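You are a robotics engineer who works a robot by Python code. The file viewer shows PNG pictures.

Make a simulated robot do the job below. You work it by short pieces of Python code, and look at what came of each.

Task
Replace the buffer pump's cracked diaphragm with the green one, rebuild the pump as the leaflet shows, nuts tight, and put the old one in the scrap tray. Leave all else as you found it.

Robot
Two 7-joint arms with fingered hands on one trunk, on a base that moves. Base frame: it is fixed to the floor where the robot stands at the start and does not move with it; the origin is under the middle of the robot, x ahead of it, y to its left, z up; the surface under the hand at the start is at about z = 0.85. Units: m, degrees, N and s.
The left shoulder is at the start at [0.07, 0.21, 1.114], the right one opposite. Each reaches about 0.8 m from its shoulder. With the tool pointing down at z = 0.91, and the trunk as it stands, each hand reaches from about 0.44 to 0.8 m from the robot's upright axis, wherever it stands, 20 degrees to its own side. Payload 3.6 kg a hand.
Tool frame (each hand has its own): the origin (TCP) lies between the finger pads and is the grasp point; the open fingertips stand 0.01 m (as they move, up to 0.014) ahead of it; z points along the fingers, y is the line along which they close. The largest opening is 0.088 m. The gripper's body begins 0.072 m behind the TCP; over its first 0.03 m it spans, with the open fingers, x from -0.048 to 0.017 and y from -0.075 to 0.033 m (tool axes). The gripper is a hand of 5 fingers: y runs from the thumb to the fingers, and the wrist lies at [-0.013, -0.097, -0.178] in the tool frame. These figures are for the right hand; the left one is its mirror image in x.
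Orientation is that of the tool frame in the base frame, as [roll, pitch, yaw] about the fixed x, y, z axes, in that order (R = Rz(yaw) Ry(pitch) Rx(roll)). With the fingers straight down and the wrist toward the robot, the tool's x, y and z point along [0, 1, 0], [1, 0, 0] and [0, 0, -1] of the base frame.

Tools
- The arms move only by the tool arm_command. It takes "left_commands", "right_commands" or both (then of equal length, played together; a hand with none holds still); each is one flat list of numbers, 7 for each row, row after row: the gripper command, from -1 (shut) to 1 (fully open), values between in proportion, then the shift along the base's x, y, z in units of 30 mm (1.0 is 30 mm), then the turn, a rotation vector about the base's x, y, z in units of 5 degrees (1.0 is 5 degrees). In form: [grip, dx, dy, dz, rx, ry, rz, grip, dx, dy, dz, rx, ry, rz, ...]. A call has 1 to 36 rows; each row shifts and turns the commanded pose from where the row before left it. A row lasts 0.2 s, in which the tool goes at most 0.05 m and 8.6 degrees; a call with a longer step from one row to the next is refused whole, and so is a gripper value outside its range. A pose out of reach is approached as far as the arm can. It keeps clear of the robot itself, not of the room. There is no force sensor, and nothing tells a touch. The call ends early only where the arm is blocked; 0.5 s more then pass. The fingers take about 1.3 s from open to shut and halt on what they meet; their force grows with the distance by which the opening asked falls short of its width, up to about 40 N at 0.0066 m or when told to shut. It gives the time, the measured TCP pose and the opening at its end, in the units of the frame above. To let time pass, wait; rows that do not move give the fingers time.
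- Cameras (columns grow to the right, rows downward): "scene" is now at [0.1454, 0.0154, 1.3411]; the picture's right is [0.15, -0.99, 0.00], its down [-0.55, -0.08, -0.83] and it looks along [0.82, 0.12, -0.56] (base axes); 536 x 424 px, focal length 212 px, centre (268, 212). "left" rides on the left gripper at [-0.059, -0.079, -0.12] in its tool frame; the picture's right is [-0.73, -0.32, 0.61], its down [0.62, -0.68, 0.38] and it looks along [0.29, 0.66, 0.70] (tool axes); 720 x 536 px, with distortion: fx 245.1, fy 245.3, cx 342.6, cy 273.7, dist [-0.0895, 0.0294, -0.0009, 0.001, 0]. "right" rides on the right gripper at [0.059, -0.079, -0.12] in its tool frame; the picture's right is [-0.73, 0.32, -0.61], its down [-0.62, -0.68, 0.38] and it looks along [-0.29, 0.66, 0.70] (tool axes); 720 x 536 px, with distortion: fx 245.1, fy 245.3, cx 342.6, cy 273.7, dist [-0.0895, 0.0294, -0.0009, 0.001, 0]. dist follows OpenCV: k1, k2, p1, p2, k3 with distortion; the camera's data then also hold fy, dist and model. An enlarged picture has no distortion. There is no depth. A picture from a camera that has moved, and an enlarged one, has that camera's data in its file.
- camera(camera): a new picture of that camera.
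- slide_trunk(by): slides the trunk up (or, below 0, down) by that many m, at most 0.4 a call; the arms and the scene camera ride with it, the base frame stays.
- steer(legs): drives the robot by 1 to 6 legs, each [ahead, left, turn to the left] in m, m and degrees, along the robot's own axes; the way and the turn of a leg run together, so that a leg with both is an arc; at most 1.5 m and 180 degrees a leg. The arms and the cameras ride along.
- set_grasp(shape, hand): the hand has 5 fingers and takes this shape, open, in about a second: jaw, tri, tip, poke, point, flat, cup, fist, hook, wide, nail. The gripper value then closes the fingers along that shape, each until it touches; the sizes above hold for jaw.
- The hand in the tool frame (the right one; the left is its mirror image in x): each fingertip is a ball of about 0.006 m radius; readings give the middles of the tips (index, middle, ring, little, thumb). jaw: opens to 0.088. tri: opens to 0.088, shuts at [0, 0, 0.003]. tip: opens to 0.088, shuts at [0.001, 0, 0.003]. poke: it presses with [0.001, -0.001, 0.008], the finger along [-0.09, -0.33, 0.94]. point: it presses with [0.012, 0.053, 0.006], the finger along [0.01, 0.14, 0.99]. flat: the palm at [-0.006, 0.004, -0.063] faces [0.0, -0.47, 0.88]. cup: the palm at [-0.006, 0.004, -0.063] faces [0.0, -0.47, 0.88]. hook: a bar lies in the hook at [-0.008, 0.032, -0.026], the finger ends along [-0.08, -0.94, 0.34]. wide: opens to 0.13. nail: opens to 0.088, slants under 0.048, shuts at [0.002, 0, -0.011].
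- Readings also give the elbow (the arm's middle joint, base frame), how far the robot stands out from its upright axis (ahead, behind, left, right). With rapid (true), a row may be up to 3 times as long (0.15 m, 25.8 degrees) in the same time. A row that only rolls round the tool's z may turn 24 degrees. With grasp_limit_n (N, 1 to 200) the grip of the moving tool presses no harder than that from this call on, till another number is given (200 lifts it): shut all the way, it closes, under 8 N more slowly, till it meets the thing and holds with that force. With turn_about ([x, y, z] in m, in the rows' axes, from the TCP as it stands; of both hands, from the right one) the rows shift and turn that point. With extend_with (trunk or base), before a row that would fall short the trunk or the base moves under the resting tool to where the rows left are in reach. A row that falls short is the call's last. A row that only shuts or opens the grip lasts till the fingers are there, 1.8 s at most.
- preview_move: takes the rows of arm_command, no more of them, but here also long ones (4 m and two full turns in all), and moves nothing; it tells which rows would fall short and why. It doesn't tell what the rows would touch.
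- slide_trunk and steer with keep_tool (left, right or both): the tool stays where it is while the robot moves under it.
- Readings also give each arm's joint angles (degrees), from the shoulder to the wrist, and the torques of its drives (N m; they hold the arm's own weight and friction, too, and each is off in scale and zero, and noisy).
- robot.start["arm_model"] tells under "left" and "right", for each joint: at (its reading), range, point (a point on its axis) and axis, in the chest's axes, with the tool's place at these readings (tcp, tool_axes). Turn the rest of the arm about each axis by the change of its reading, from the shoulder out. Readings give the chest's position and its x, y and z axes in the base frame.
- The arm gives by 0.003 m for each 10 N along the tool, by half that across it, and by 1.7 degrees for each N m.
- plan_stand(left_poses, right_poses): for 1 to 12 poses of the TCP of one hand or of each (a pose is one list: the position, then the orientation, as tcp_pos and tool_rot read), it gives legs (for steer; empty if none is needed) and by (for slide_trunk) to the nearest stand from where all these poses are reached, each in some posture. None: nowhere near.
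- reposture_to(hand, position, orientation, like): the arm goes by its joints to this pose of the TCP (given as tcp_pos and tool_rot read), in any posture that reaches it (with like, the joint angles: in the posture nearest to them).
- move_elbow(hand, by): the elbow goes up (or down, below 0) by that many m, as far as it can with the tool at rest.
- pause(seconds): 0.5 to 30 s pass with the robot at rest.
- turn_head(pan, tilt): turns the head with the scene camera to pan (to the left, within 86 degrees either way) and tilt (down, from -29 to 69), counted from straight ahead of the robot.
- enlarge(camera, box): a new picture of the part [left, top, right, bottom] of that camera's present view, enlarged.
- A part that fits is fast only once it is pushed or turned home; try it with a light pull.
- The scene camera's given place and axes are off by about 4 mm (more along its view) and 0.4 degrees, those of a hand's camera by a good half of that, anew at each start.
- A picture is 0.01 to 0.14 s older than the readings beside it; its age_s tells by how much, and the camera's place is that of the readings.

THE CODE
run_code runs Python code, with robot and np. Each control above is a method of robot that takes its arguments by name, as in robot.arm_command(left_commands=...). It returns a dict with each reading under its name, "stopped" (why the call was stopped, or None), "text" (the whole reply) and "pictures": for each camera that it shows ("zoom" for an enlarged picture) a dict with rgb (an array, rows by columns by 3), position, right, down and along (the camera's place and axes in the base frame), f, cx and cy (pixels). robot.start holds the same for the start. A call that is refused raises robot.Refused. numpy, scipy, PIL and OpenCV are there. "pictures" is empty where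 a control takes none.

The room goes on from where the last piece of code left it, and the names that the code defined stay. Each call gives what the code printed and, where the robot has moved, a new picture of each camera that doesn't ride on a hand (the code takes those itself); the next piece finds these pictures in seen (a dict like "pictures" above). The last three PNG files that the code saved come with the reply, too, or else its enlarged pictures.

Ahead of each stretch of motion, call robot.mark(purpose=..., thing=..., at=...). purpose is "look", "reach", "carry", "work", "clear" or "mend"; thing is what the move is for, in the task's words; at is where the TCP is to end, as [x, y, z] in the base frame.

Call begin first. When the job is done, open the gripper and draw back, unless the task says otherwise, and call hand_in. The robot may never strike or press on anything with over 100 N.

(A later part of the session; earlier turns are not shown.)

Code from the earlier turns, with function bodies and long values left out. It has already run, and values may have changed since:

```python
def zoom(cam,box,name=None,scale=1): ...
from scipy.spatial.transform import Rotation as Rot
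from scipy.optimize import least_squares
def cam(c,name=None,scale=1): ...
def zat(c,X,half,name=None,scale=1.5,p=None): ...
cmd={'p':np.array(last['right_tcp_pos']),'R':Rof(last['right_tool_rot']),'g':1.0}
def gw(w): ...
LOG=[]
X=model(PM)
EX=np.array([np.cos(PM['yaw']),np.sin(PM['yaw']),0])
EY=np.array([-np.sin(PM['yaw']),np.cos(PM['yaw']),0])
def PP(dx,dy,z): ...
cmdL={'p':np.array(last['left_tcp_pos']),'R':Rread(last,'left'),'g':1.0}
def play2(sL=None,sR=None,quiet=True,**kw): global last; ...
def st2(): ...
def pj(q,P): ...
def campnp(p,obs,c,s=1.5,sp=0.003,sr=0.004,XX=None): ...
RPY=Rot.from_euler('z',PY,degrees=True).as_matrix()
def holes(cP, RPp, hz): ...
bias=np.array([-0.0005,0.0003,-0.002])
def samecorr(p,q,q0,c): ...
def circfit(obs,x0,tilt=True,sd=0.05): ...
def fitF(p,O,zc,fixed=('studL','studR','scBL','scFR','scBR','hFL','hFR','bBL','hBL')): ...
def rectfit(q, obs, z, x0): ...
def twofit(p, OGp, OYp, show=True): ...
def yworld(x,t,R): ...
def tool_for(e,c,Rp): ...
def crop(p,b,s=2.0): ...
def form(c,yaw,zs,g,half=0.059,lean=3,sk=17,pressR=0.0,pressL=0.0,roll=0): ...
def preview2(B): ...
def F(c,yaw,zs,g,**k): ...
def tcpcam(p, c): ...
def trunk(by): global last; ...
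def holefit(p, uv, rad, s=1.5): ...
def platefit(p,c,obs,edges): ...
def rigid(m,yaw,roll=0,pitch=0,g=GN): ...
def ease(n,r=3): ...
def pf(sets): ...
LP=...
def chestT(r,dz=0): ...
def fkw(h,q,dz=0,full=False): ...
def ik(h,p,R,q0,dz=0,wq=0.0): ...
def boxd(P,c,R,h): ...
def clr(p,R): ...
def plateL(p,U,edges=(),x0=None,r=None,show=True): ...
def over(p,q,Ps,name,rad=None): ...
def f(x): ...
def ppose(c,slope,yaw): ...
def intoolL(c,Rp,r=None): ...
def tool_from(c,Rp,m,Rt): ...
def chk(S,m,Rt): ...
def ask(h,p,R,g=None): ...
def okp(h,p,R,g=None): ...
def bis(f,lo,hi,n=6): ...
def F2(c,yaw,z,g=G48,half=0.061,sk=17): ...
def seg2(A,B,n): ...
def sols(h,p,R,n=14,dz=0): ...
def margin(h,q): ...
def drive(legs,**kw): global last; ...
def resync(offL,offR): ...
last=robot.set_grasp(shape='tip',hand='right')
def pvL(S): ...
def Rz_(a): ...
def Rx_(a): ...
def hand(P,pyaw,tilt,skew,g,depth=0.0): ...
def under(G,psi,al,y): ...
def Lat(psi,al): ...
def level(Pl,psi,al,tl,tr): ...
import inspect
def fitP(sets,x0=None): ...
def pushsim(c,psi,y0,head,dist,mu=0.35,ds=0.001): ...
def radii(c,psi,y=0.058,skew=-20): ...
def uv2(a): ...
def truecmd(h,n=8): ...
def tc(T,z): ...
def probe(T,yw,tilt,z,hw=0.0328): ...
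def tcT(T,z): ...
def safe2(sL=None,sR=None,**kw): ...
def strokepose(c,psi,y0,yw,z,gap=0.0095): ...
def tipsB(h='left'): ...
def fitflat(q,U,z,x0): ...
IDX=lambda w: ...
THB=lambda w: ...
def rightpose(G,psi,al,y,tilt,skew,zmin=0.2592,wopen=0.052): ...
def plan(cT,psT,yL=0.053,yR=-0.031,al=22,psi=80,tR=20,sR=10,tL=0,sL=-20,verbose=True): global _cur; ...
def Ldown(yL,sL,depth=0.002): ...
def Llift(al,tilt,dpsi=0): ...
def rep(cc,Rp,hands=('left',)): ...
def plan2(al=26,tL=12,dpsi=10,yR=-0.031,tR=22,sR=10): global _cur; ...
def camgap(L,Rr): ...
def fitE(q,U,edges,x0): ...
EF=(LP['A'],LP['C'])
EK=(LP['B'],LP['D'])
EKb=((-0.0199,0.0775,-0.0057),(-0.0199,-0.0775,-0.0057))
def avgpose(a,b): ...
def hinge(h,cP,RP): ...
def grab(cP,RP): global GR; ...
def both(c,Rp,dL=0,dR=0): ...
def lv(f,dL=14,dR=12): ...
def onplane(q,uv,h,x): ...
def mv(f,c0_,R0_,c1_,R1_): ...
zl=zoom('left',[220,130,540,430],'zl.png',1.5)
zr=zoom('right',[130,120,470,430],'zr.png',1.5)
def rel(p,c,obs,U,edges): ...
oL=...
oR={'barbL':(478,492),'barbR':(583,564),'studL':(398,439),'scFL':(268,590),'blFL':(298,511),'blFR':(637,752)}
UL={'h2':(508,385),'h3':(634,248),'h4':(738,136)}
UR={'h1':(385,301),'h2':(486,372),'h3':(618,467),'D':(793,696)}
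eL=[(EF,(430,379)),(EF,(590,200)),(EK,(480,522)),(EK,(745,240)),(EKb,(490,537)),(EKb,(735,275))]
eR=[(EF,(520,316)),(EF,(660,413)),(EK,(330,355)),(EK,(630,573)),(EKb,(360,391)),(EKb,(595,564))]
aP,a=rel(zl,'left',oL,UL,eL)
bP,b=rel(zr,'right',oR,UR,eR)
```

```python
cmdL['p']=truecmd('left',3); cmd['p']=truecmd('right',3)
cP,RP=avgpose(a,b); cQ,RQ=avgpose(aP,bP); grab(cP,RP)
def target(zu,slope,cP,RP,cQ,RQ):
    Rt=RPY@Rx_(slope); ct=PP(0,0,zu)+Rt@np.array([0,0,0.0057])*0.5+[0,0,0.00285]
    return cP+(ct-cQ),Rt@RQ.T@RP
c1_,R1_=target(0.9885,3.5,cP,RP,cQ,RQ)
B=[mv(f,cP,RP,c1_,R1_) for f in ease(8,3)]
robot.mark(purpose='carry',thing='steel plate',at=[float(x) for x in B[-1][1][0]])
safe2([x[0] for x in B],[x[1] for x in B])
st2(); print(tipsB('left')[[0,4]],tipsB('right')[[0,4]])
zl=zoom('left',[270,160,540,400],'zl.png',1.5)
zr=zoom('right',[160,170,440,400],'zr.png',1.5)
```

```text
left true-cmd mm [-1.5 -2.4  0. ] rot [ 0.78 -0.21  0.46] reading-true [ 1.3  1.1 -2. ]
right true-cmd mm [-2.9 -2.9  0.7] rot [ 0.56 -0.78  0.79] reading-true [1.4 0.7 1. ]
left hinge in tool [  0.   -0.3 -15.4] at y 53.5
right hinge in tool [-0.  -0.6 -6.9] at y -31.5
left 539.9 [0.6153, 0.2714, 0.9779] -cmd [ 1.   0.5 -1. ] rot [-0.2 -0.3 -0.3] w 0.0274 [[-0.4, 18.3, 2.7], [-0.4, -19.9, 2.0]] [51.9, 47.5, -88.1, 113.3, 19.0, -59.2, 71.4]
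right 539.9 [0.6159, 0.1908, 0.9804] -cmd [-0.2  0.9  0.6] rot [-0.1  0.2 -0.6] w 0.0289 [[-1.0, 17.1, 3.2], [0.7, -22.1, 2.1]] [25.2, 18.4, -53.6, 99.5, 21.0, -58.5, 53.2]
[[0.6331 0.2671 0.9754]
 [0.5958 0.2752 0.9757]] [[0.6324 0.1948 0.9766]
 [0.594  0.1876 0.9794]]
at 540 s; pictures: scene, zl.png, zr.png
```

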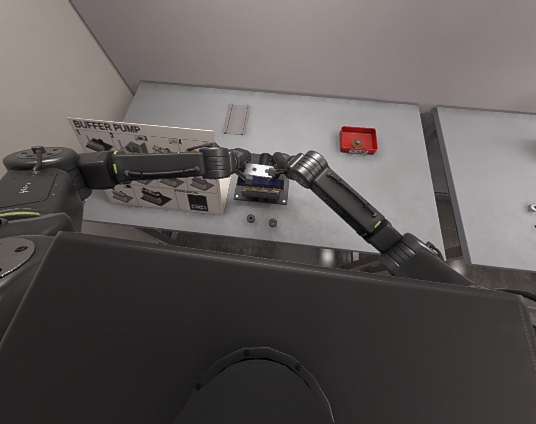

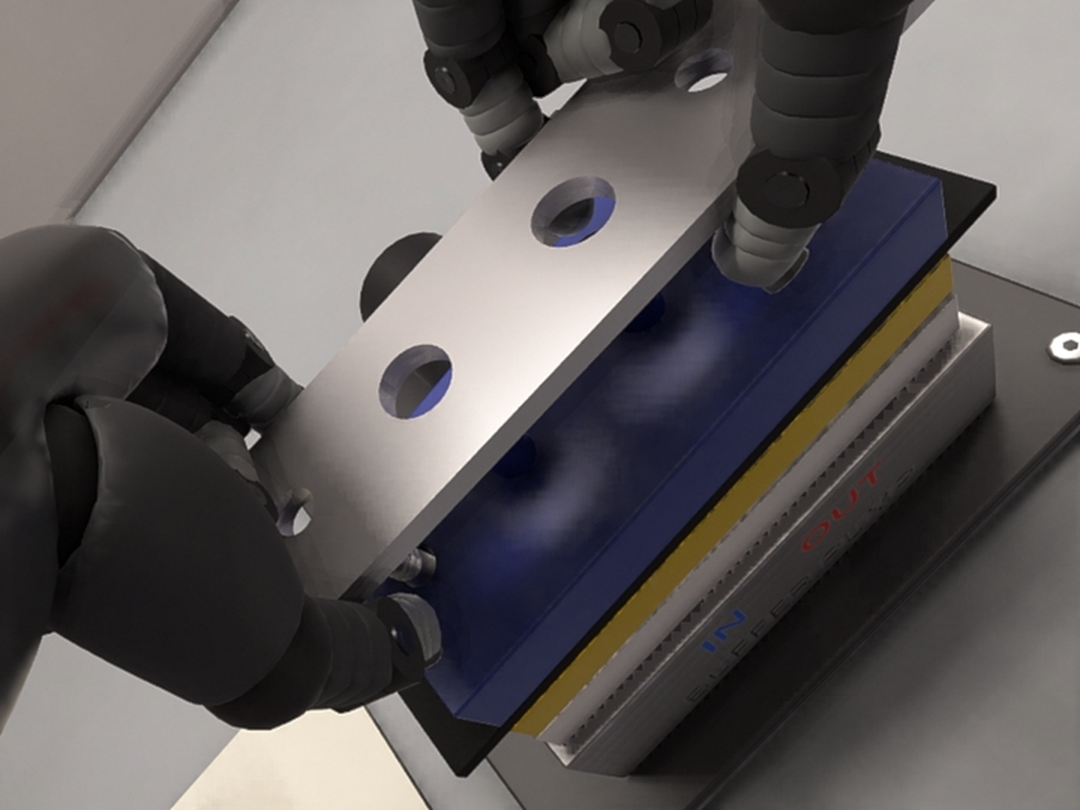

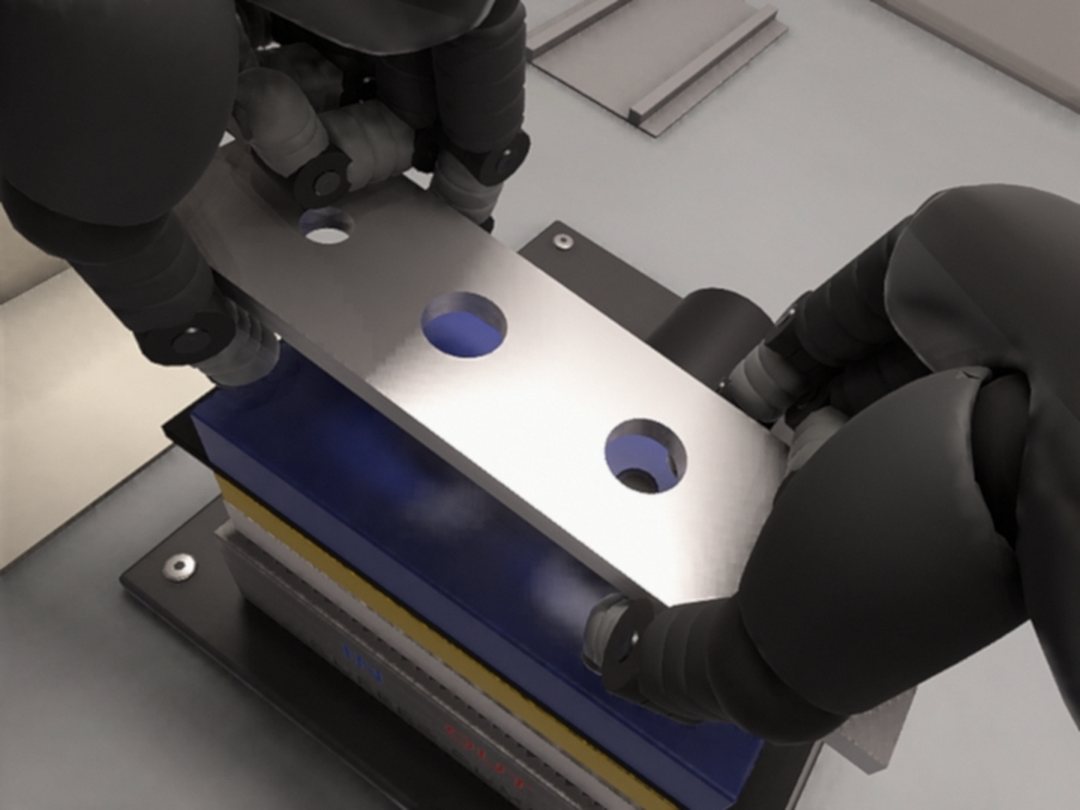

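```python
oL={'scFR':(1070,347),'blFL':(454,715),'blFR':(940,180),'gFL':(456,768),'gFR':(997,186),'hFL':(567,764),'hFR':(991,325)}
oR={'barbR':(637,487),'scFL':(179,567),'scBL':(563,241),'blFL':(192,412),'gFL':(163,427),'bFL':(120,578),'bBL':(557,221),'hFL':(215,531)}
UL={'h1':(294,512),'h2':(415,381),'h3':(573,211),'h4':(703,70)}; UR={'h1':(326,226),'h2':(464,324),'h3':(646,456),'D':(886,762)}
eL=[(EF,(320,371)),(EF,(520,152)),(EK,(380,558)),(EK,(700,213)),(EKb,(400,562)),(EKb,(690,257))]
eR=[(EF,(520,255)),(EF,(710,388)),(EK,(260,303)),(EK,(655,599)),(EKb,(300,353)),(EKb,(600,578))]
for k in('gFL','gFR'): oL.pop(k,None); oR.pop(k,None)
aP,a=rel(zl,'left',oL,UL,eL); bP,b=rel(zr,'right',oR,UR,eR)
```

```text
left corr mm [-0.6  3.   1.1] deg [-0.16 -0.04 -0.18] res {'scFR': [-0.9, -1.5], 'blFL': [-1.7, -2.1], 'blFR': [0.7, 3.4], 'hFL': [0.7, 2.2], 'hFR': [1.2, -2.6]}
rms 0.85 top centre [0.6153 0.221  0.9958]
   off pump centre [ -1.5   0.2 995.8] rpy [3.6  0.89 0.31]
L top [-1.8  0.1] bottom [-1.8  0.5] z bottom 993.4
R top [-1.3  0.3] bottom [-1.4  0.7] z bottom 986.9
rms 0.85 top centre [0.6159 0.2186 0.9946]
  psi 91.8 slope 3.8 roll(front down+) 0.9 corner z [0.9937, 0.9944, 0.9836, 0.9842]
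   left idx,thumb [[19.1, 46.5, -16.3], [-18.0, 55.8, -17.3]]
   right idx,thumb [[16.0, -25.5, -10.4], [-22.7, -31.3, -7.9]]
right corr mm [-1.3  2.7  0.8] deg [-0.16 -0.21 -0.13] res {'barbR': [-1.2, 1.0], 'scFL': [1.3, 0.4], 'scBL': [-0.1, -0.5], 'blFL': [1.4, -3.2], 'bFL': [0.4, 0.8], 'bBL': [0.2, -1.1], 'hFL': [-1.7, 2.5]}
rms 1.63 top centre [0.6155 0.221  0.9948]
   off pump centre [ -1.3   0.2 994.8] rpy [ 3.67 -0.14  0.1 ]
L top [-1.4  0.1] bottom [-1.4  0.5] z bottom 992.4
R top [-1.3  0.3] bottom [-1.2  0.7] z bottom 985.8
rms 1.63 top centre [0.6163 0.2188 0.9938]
  psi 91.6 slope 3.8 roll(front down+) 0.1 corner z [0.9933, 0.9934, 0.9829, 0.983]
   left idx,thumb [[18.2, 46.5, -15.9], [-18.9, 55.6, -16.3]]
   right idx,thumb [[15.5, -25.5, -9.8], [-23.1, -31.5, -6.7]]
at 540 s; pictures: none, as the robot has not moved
```

```python
cP,RP=avgpose(a,b); cQ,RQ=avgpose(aP,bP); grab(cP,RP)
c1_,R1_=target(0.9865,4.2,cP,RP,cQ,RQ); c2_=c1_+[0,0,0.9757-0.9865]
B=[mv(f,cP,RP,c1_,R1_) for f in(0.3,0.7,1.0)]+[both(c1_+(c2_-c1_)*f,R1_) for f in(0.2,0.42,0.64,0.82,0.94,1.0)]
print(B[-1][0][0]-cmdL['p'],B[-1][1][0]-cmd['p'])
robot.mark(purpose='carry',thing='steel plate',at=[float(x) for x in B[-1][1][0]])
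safe2([x[0] for x in B],[x[1] for x in B])
st2(); print(tipsB('left')[[0,4]],tipsB('right')[[0,4]],last['left_joint torques'],last['right_joint torques'],LOG[-2]['left_joint torques'],LOG[-2]['right_joint torques'])
zl=zoom('left',[270,160,540,400],'zl.png',1.5)
zr=zoom('right',[160,170,440,400],'zr.png',1.5)
```

```text
left hinge in tool [ -0.   -0.7 -14.2] at y 52.8
right hinge in tool [-0.   0.3 -6.7] at y -31.0
[ 0.0017 -0.0002 -0.0134] [ 0.0014 -0.0002 -0.0142]
left 542.0 [0.6172, 0.2713, 0.9663] -cmd [1.2 0.6 0.8] rot [-0.   0.  -0.2] w 0.0274 [[-0.4, 18.3, 2.7], [-0.4, -19.9, 2.0]] [50.8, 46.2, -88.4, 110.9, 17.5, -58.6, 71.4]
right 542.0 [0.6172, 0.1897, 0.967] -cmd [-0.4  0.   1.4] rot [-0.2  0.3 -0.2] w 0.0289 [[-1.0, 17.1, 3.2], [0.7, -22.1, 2.1]] [24.3, 18.2, -53.8, 97.3, 20.3, -55.4, 52.6]
[[0.635  0.267  0.9638]
 [0.5977 0.2751 0.9641]] [[0.6337 0.1938 0.9633]
 [0.5953 0.1864 0.9658]] [10.12, 2.5, 5.33, 1.13, -0.66, -0.1, 0.01] [9.37, -1.7, 2.77, 5.33, -0.05, 0.69, -0.06] [9.76, 2.37, 5.22, 0.94, -0.64, -0.1, 0.0] [9.64, -0.48, 3.23, 5.35, -0.17, 0.64, 0.0]
at 542 s; pictures: scene, zl.png, zr.png
```

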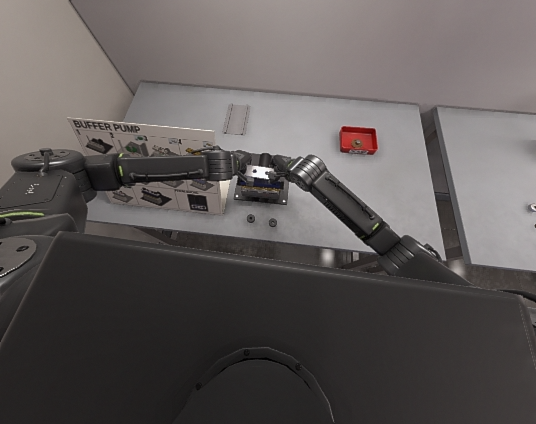

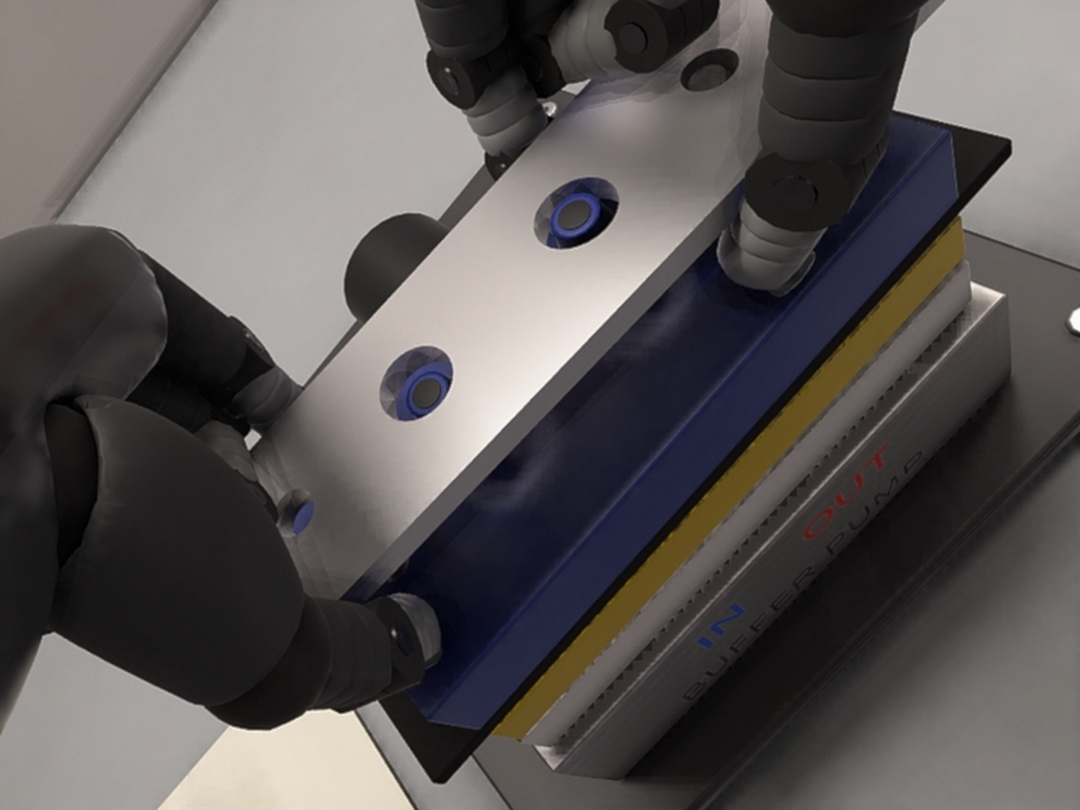

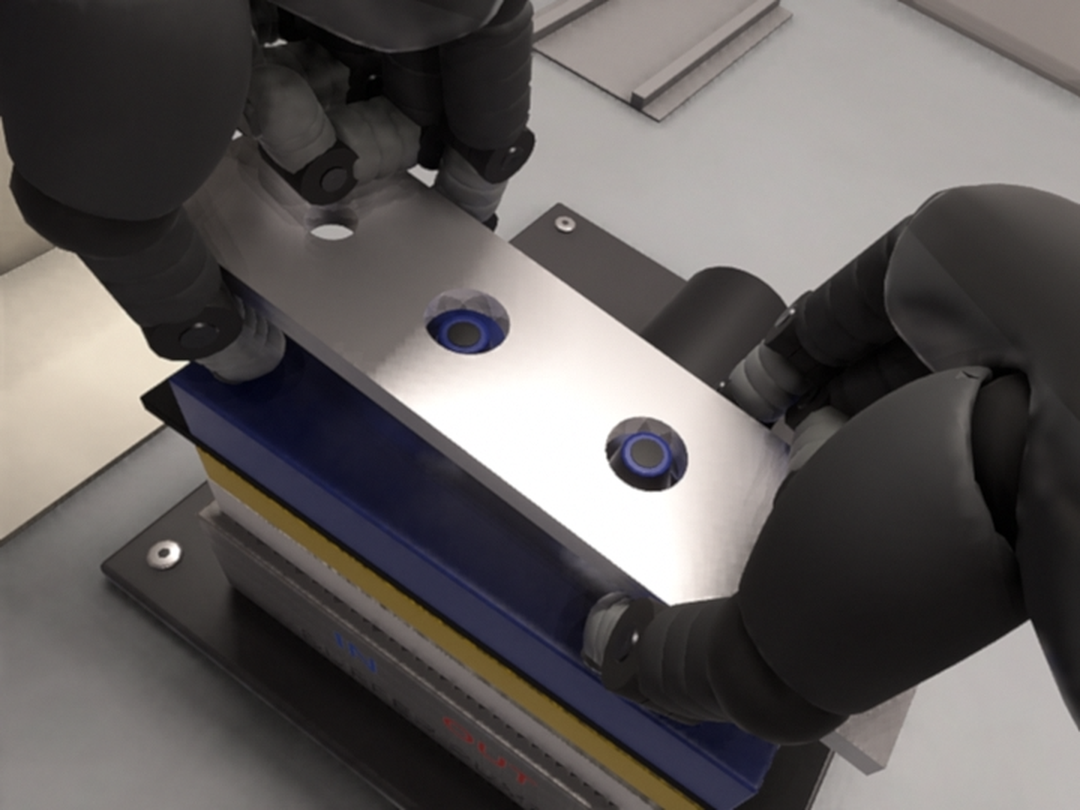

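```python
pl_=cmdL['p']-[0,0,0.001]; pr_=cmd['p']-[0,0,0.0007]
gl=[0.037,0.037,0.0405,0.0405,0.045,0.050,0.056,0.056]; gr=[0.027,0.027,0.035,0.039,0.045,0.050,0.056,0.056]
robot.mark(purpose='clear',thing='steel plate',at=[float(x) for x in pr_])
play2([(pl_,cmdL['R'],gw(w)) for w in gl],[(pr_,cmd['R'],gw(w)) for w in gr])
st2()
zl=zoom('left',[270,160,540,400],'zl.png',1.5)
zr=zoom('right',[160,170,440,400],'zr.png',1.5)
```

```text
left 546.1 [0.6185, 0.2706, 0.9645] -cmd [ 2.5 -0.1 -0. ] rot [-0.   0.  -0.2] w 0.0549 [[0.9, 32.4, 3.1], [0.3, -34.6, 2.1]] [50.6, 46.0, -88.4, 110.8, 17.3, -58.7, 71.5]
right 546.1 [0.6173, 0.19, 0.965] -cmd [-0.3  0.3  0.1] rot [-0.2  0.3 -0.2] w 0.0528 [[0.7, 33.2, 3.3], [-0.2, -33.6, 1.7]] [24.3, 18.2, -53.8, 97.1, 20.5, -55.2, 52.5]
at 546 s; pictures: scene, zl.png, zr.png
```

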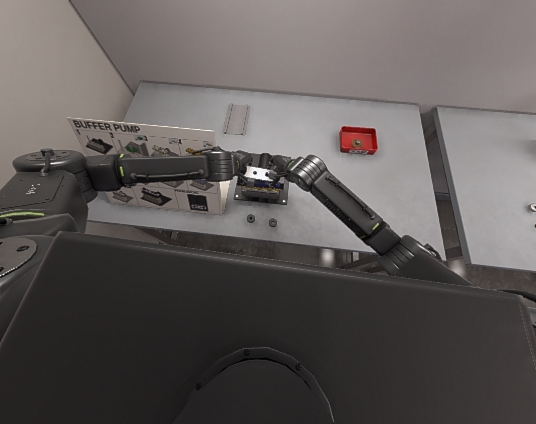

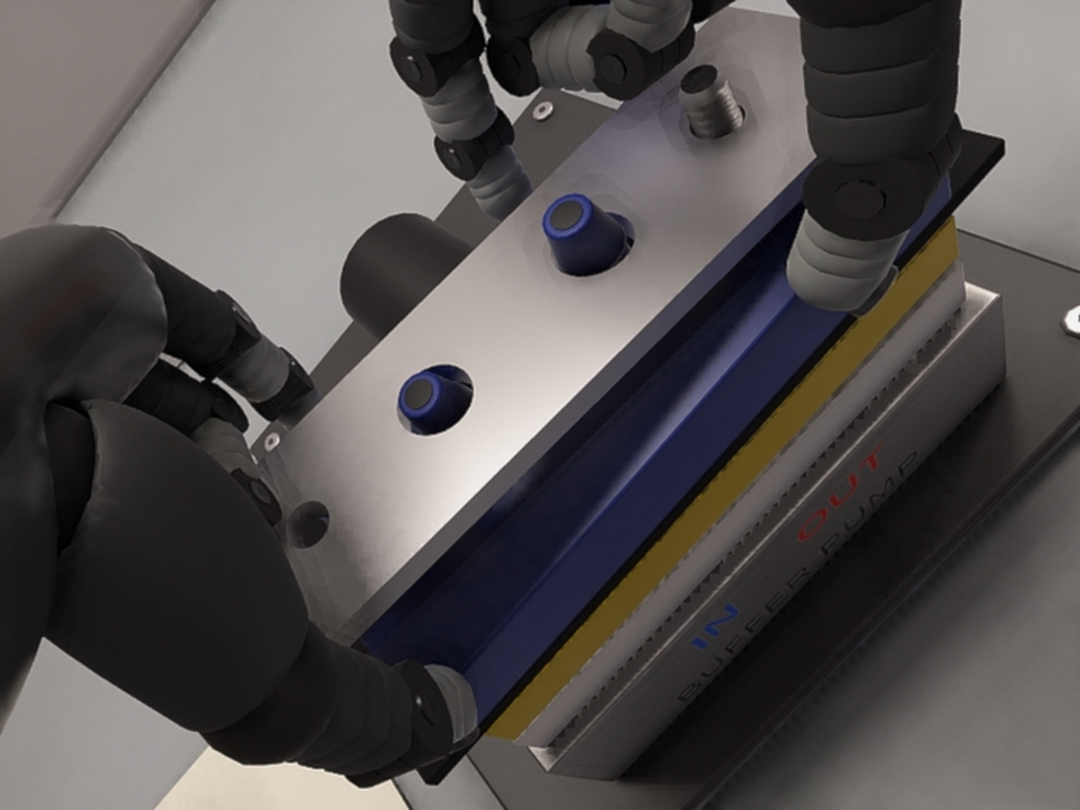

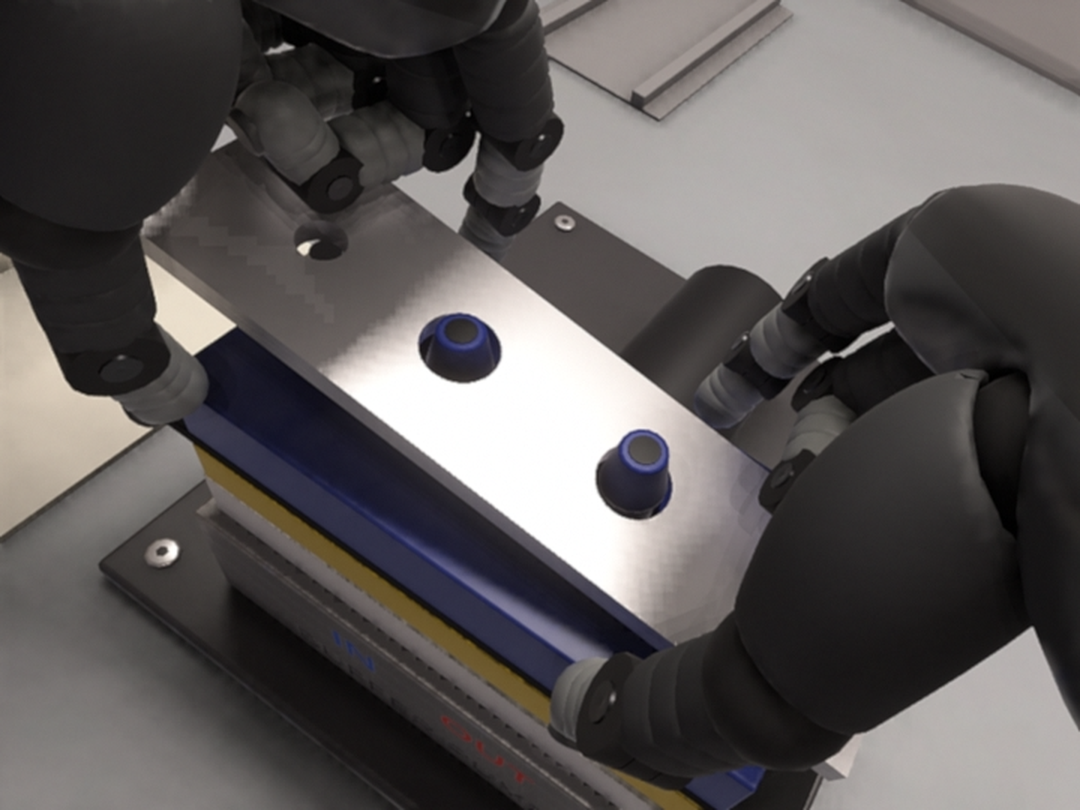

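```python
oL={'barbL':(421,394),'barbR':(567,215),'studR':(699,79),'scBL':(271,441),'scBR':(542,110),'blFL':(478,722),'hFL':(553,772),'hFR':(1000,294)}
oL.pop('blFL')
oR={'barbL':(460,330),'barbR':(645,450),'scFL':(162,552),'scBL':(565,223),'bFL':(100,566),'bBL':(559,202),'hFL':(199,512)}
UL={'h1':(307,524),'h2':(436,400),'h3':(591,240),'h4':(715,117)}; UR={'h1':(321,240),'h2':(460,348),'h3':(634,481),'B':(143,231),'D':(848,772)}
eL=[(EF,(330,392)),(EF,(600,131)),(EK,(370,603)),(EK,(800,173)),(EKb,(400,604)),(EKb,(790,212))]
eR=[(EF,(520,276)),(EF,(690,409)),(EK,(260,320)),(EK,(665,635)),(EKb,(300,375)),(EKb,(630,629))]
aP,a=rel(zl,'left',oL,UL,eL); bP,b=rel(zr,'right',oR,UR,eR)
zl2=zat('left',np.array(X['studL'])+[0,-0.003,0.003],28,'zl2.png'); zr2=zat('right',np.array(X['studL'])+[0,-0.003,0.003],28,'zr2.png'); zl3=zat('left',np.array(X['studR'])+[0,0,-0.006],28,'zl3.png')
```

```text
left corr mm [-0.7  1.8  0.8] deg [-0.02  0.05 -0.28] res {'barbL': [-1.1, -0.2], 'barbR': [0.5, 2.4], 'studR': [1.7, -0.2], 'scBL': [0.8, 1.1], 'scBR': [-0.4, 0.9], 'hFL': [-2.5, -1.0], 'hFR': [0.6, -2.4]}
rms 1.98 top centre [0.6146 0.2198 0.9753]
   off pump centre [ -2.2  -1.  975.3] rpy [11.18  0.16  2.61]
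L top [-4.5 -2. ] bottom [-4.6 -0.9] z bottom 979.7
R top [0.1 0.1] bottom [-0.   1.2] z bottom 959.7
rms 1.98 top centre [0.6155 0.2185 0.9746]
  psi 94.2 slope 11.2 roll(front down+) 0.1 corner z [0.984, 0.9841, 0.9539, 0.954]
   left idx,thumb [[38.2, 40.0, -15.3], [-26.2, 58.2, -18.7]]
   right idx,thumb [[32.3, -23.9, -2.8], [-33.6, -34.4, 1.7]]
right corr mm [-1.2  2.3 -0.7] deg [ 0.02 -0.13 -0.08] res {'barbL': [2.3, -0.0], 'barbR': [-1.4, -0.2], 'scFL': [1.8, 1.0], 'scBL': [0.1, -0.7], 'bFL': [0.8, -1.1], 'bBL': [0.1, 0.1], 'hFL': [-3.5, 0.8]}
rms 5.08 top centre [0.6172 0.2214 0.9718]
   off pump centre [  0.4   0.5 971.8] rpy [ 5.09 -3.97 -1.  ]
L top [1.  0.3] bottom [1.4 0.8] z bottom 970.7
R top [-0.2  0.7] bottom [0.2 1.2] z bottom 961.6
rms 5.08 top centre [0.6181 0.2191 0.9723]
  psi 90.7 slope 5.1 roll(front down+) -3.8 corner z [0.9748, 0.9721, 0.9611, 0.9585]
   left idx,thumb [[31.8, 43.9, -10.9], [-33.5, 58.5, -7.5]]
   right idx,thumb [[30.2, -21.2, -5.2], [-34.4, -36.0, 2.9]]
at 546 s; pictures: zl2.png, zr2.png, zl3.png
```

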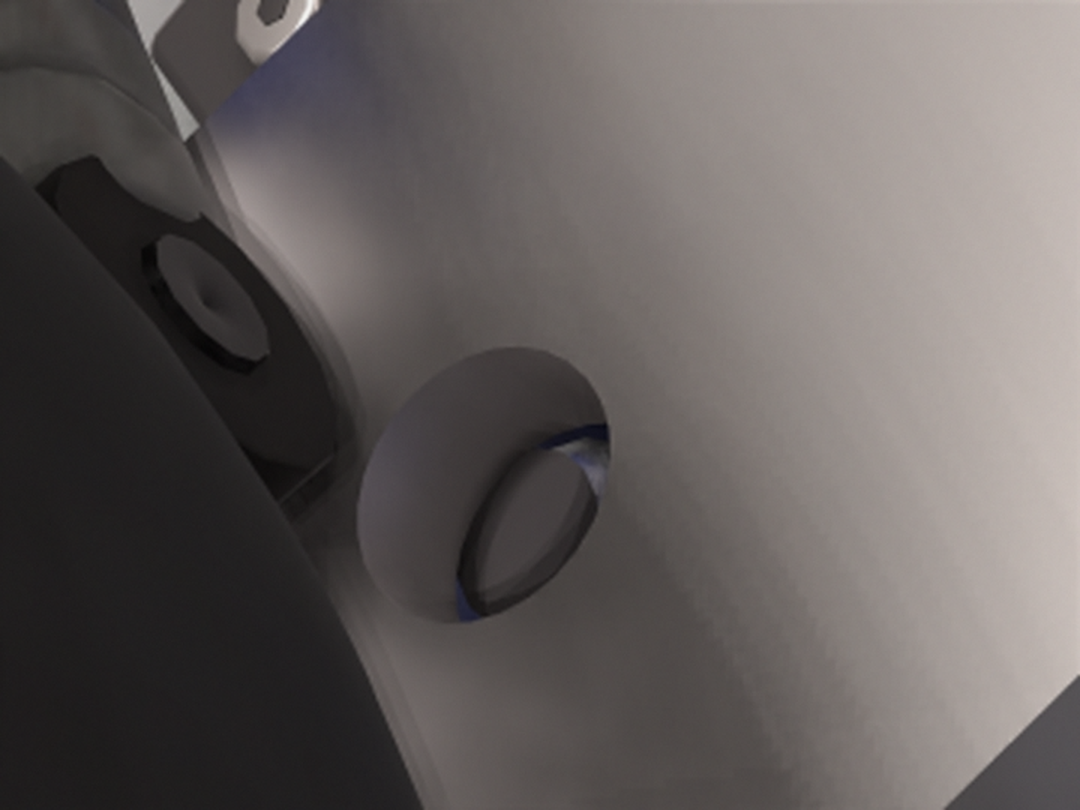

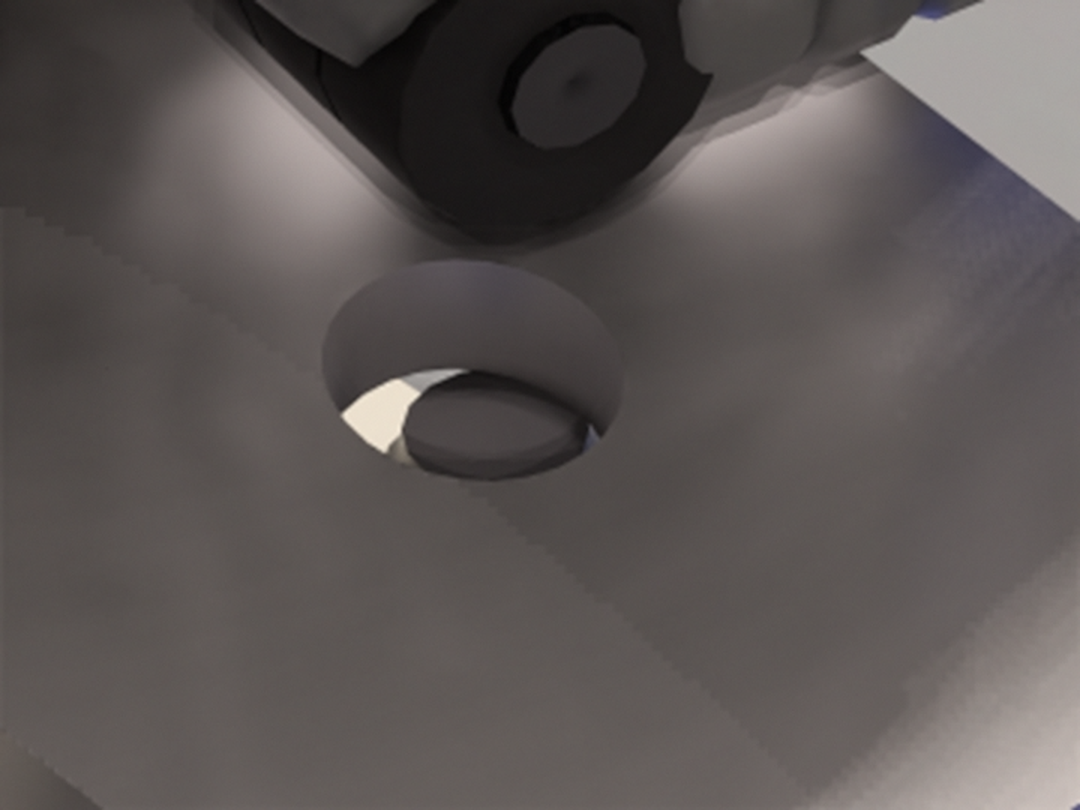

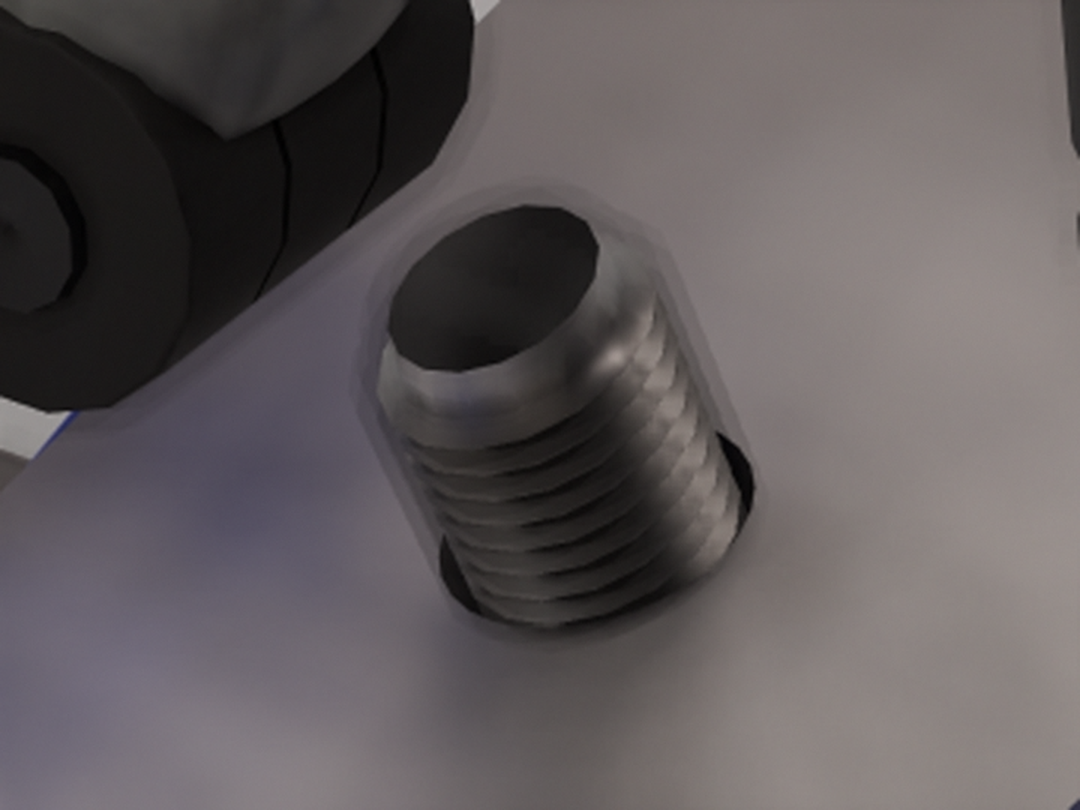

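```python
dL,qL=campnp(zl,oL,'left'); dR_,qR=campnp(zr,oR,'right')
UR2={'h1':(321,240),'h2':(460,348),'h3':(634,481)}
def joint(sets,x0):
    def f(x):
        Rp=Rot.from_rotvec(x[3:]).as_matrix(); o=[]
        for q,U,edges in sets:
            for k,u in U.items(): o+=list(pj(q,x[:3]+Rp@np.array(LP[k]))*1.5-np.array(u))
            for (A,B_),u in edges:
                a=pj(q,x[:3]+Rp@np.array(A))*1.5;b=pj(q,x[:3]+Rp@np.array(B_))*1.5;d=(b-a)/np.linalg.norm(b-a);w=np.array(u)-a
                o.append(d[0]*w[1]-d[1]*w[0])
        return o
    s=least_squares(f,x0,x_scale=[1e-3]*3+[1e-2]*3,loss='soft_l1',f_scale=2); Rp=Rot.from_rotvec(s.x[3:]).as_matrix()
    print('res',np.round(s.fun,0)); print('rpy',np.round(Rot.from_matrix(RPY.T@Rp).as_euler('xyz',degrees=True),2)); holes(s.x[:3]-0.00285*Rp[:,2],Rp,0.00285); return s.x[:3],Rp
cJ,RJ=joint([(dL,UL,eL),(dR_,UR2,eR)],np.r_[0.616,0.221,0.974,0.17,0,0.04])
offL=np.array(dL['position'])-np.array(qL['position'])
print('left tips in plate frame',np.round((tipsB()[[0,4]]+offL-cJ)@RJ*1000+[0,0,5.7],1).tolist())
print('left tips in pump frame',np.round((tipsB()[[0,4]]+offL-PP(0,0,0))@RPY*1000,1).tolist())
over(zr,dR_,[tipsB()[4]+offL,tipsB()[0]+offL],'o.png')
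```

```text
left corr mm [-0.7  1.8  0.8] deg [-0.02  0.05 -0.28] res {'barbL': [-1.1, -0.2], 'barbR': [0.5, 2.4], 'studR': [1.7, -0.2], 'scBL': [0.8, 1.1], 'scBR': [-0.4, 0.9], 'hFL': [-2.5, -1.0], 'hFR': [0.6, -2.4]}
right corr mm [-1.2  2.3 -0.7] deg [ 0.02 -0.13 -0.08] res {'barbL': [2.3, -0.0], 'barbR': [-1.4, -0.2], 'scFL': [1.8, 1.0], 'scBL': [0.1, -0.7], 'bFL': [0.8, -1.1], 'bBL': [0.1, 0.1], 'hFL': [-3.5, 0.8]}
res [ 2.  1.  0. -1.  1.  3.  3.  1. -0.  5.  1. -0.  4.  2. -0. -1.  1. -1.  0. -1. -3. -0. -5. -2.  1.  2.]
rpy [ 9.69 -0.91  1.28]
L top [-2.5 -1.6] bottom [-2.4 -0.6] z bottom 977.2
R top [ 0.1 -0.1] bottom [0.1 0.9] z bottom 959.8
left tips in plate frame [[35.9, 42.1, -13.8], [-28.9, 58.7, -15.3]]
left tips in pump frame [[33.9, 44.7, 962.5], [-31.4, 59.9, 962.8]]
at 546 s; pictures: o.png
```

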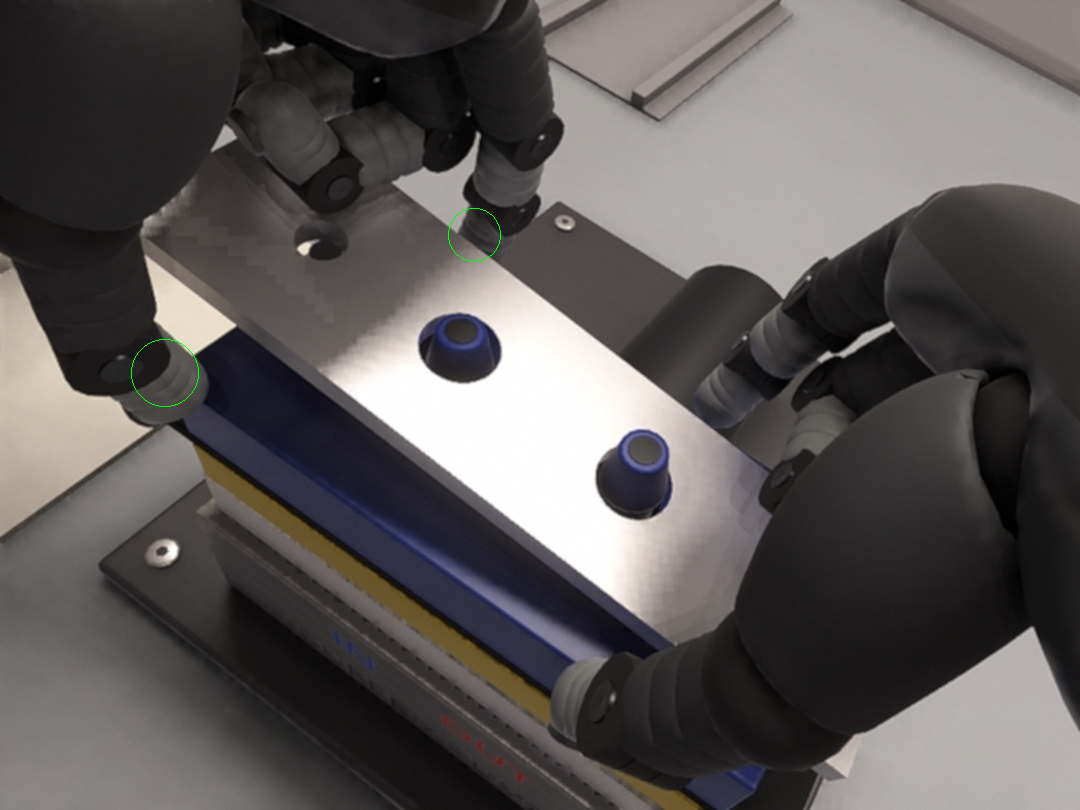

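```python
p0=cmdL['p'].copy(); RL=cmdL['R']; g=cmdL['g']
S=[(p0+[0,0,0.019*f],RL,g) for f in(0.15,0.5,0.85,1.0)]
p1=p0+[0,0,0.019]
S+=[(p1+EX*d+EY*d*0.1,RL,g) for d in(0.0015,0.0028,0.0038,0.0047,0.0055,0.006)]
robot.mark(purpose='mend',thing='steel plate',at=[float(x) for x in S[-1][0]])
safe2(S,None)
st2(); print('left tips in pump frame',np.round((tipsB()[[0,4]]+offL-PP(0,0,0))@RPY*1000,1).tolist())
zl=zoom('left',[270,160,540,400],'zl.png',1.5)
zr=zoom('right',[160,170,440,400],'zr.png',1.5)
```

```text
left 548.4 [0.6224, 0.2705, 0.9834] -cmd [ 0.4 -0.9 -0.1] rot [-0.   0.  -0.2] w 0.0549 [[0.9, 32.4, 3.1], [0.3, -34.6, 2.1]] [53.8, 46.9, -88.8, 112.7, 20.4, -60.0, 70.8]
right 548.4 [0.6173, 0.19, 0.965] -cmd [-0.3  0.3  0.1] rot [-0.2  0.3 -0.2] w 0.0528 [[0.7, 33.2, 3.3], [-0.2, -33.6, 1.7]] [24.3, 18.3, -53.8, 97.2, 20.5, -55.3, 52.5]
left tips in pump frame [[37.8, 44.5, 981.4], [-27.5, 59.7, 981.7]]
at 548 s; pictures: scene, zl.png, zr.png
```

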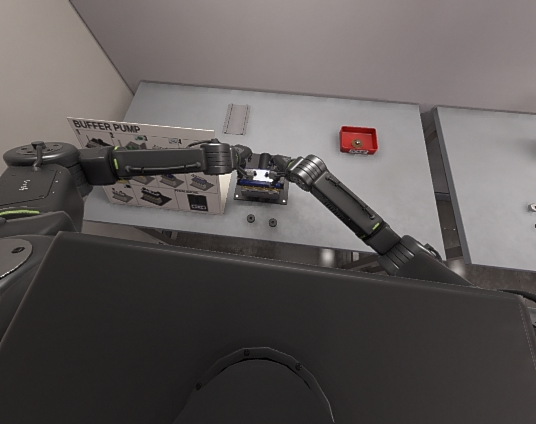

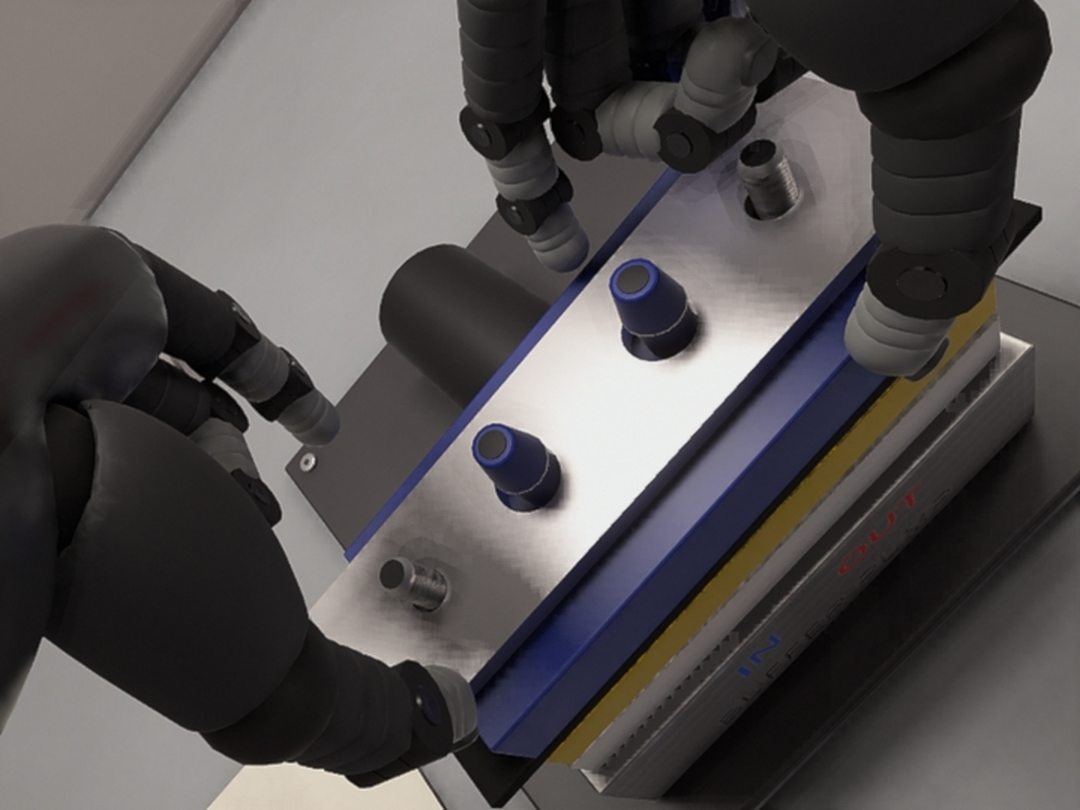

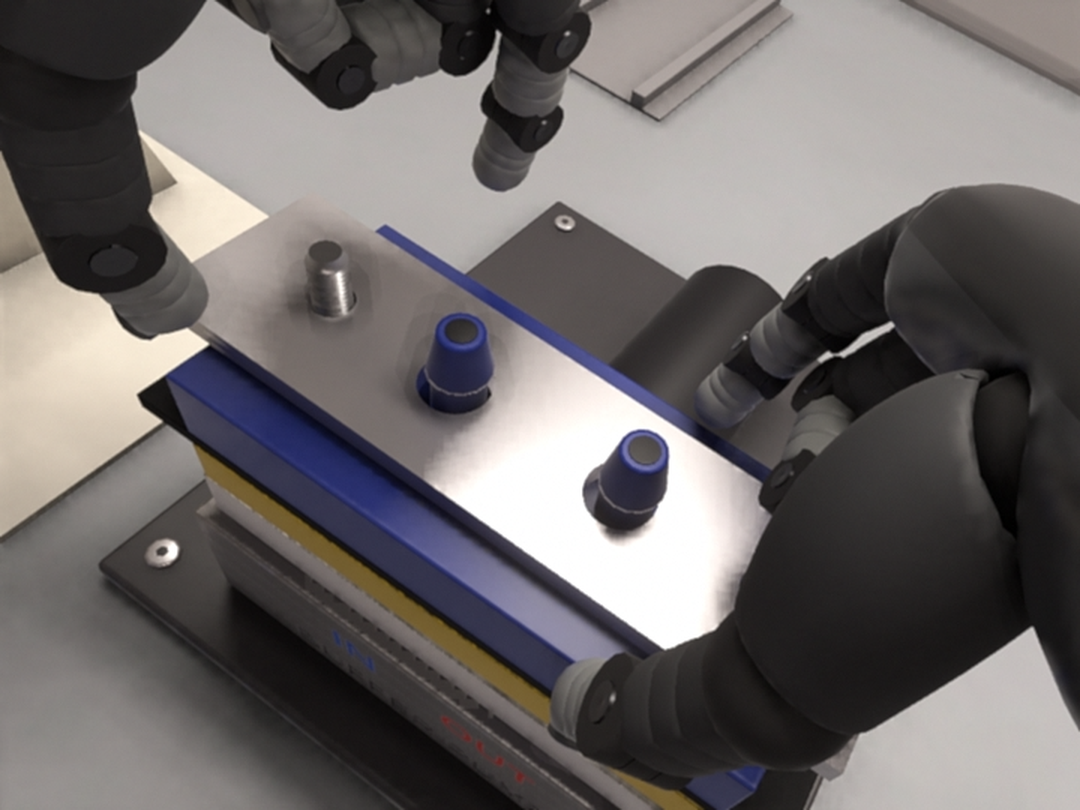

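```python
oL={'barbL':(493,444),'barbR':(635,278),'studR':(759,154),'studL':(393,574),'scBL':(308,463),'hFL':(598,792),'hFR':(1033,345)}
oR={'barbL':(460,330),'barbR':(645,450),'studL':(325,251),'scFL':(162,552),'scBL':(565,223),'bFL':(100,566),'bBL':(559,202)}
dL,qL=campnp(zl,oL,'left'); dR_,qR=campnp(zr,oR,'right')
UL={'h1':(426,590),'h2':(529,481),'h3':(659,329),'h4':(773,200)}; UR={'h1':(333,303),'h2':(454,387),'h3':(620,495)}
cJ,RJ=joint([(dL,UL,[(EF,(350,562)),(EF,(660,197)),(EK,(490,659)),(EK,(870,240))]),(dR_,UR,[(EF,(400,247)),(EF,(700,447)),(EK,(220,341)),(EK,(650,641))])],np.r_[0.616,0.221,0.962,0,0,0.02])
```

```text
left corr mm [-1.5  2.1  1.1] deg [-0.29 -0.06 -0.08] res {'barbL': [-1.2, 0.0], 'barbR': [-1.5, 3.4], 'studR': [0.6, -1.0], 'studL': [0.9, -2.6], 'scBL': [-1.4, -1.4], 'hFL': [1.9, 1.1], 'hFR': [0.3, -0.3]}
right corr mm [-0.5  2.2 -1.6] deg [ 0.09 -0.09 -0.03] res {'barbL': [0.7, -0.8], 'barbR': [-1.6, -0.1], 'studL': [1.1, 1.0], 'scFL': [0.2, 1.6], 'scBL': [0.5, -1.2], 'bFL': [-1.1, -0.4], 'bBL': [0.5, -0.4]}
res [ 3.  0. -1. -3. -0. -0. -1.  0. -1. -2. -1. -2. -1. -1.  1. -3.  0. -0. -2.  5.  1. -1.]
rpy [-1.26 -1.07 -0.45]
L top [0.7 1.2] bottom [0.8 1.1] z bottom 954.8
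R top [-0.2  1.3] bottom [-0.1  1.1] z bottom 957.0
at 548 s; pictures: none, as the robot has not moved
```

```python
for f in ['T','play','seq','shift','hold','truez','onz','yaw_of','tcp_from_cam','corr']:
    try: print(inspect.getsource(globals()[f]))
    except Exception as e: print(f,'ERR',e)
print(bias)
zs=zoom('scene',[218,140,308,235],'zs.png',1.5)
zs2=zoom('scene',[90,155,230,225],'zs2.png',1.5)
```

```text
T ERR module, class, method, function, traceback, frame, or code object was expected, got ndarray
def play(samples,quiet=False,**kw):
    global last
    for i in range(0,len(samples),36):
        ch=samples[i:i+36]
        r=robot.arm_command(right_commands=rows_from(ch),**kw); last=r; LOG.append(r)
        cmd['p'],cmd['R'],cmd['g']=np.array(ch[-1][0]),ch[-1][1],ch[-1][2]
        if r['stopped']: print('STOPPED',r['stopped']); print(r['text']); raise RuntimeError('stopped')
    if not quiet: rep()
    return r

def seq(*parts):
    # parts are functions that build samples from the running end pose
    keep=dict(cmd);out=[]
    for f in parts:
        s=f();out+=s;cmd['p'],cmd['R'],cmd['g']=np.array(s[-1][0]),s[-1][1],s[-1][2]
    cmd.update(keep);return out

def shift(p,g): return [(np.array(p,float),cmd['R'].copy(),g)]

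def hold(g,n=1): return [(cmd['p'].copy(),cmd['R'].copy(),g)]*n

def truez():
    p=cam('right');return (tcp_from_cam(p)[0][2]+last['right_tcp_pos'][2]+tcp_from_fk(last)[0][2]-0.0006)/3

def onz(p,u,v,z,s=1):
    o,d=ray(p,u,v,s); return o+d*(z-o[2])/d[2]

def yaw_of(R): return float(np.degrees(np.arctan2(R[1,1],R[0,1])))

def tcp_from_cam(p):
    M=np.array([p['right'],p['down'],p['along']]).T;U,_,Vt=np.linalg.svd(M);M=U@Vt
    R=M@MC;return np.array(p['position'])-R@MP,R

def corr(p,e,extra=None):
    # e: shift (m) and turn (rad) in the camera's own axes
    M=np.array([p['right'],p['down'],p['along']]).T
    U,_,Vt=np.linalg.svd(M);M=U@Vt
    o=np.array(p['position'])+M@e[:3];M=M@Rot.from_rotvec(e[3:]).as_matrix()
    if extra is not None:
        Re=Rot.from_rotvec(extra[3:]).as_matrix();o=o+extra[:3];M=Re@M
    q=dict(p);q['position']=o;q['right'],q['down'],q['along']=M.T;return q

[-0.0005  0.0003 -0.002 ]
at 548 s; pictures: zs.png, zs2.png
```

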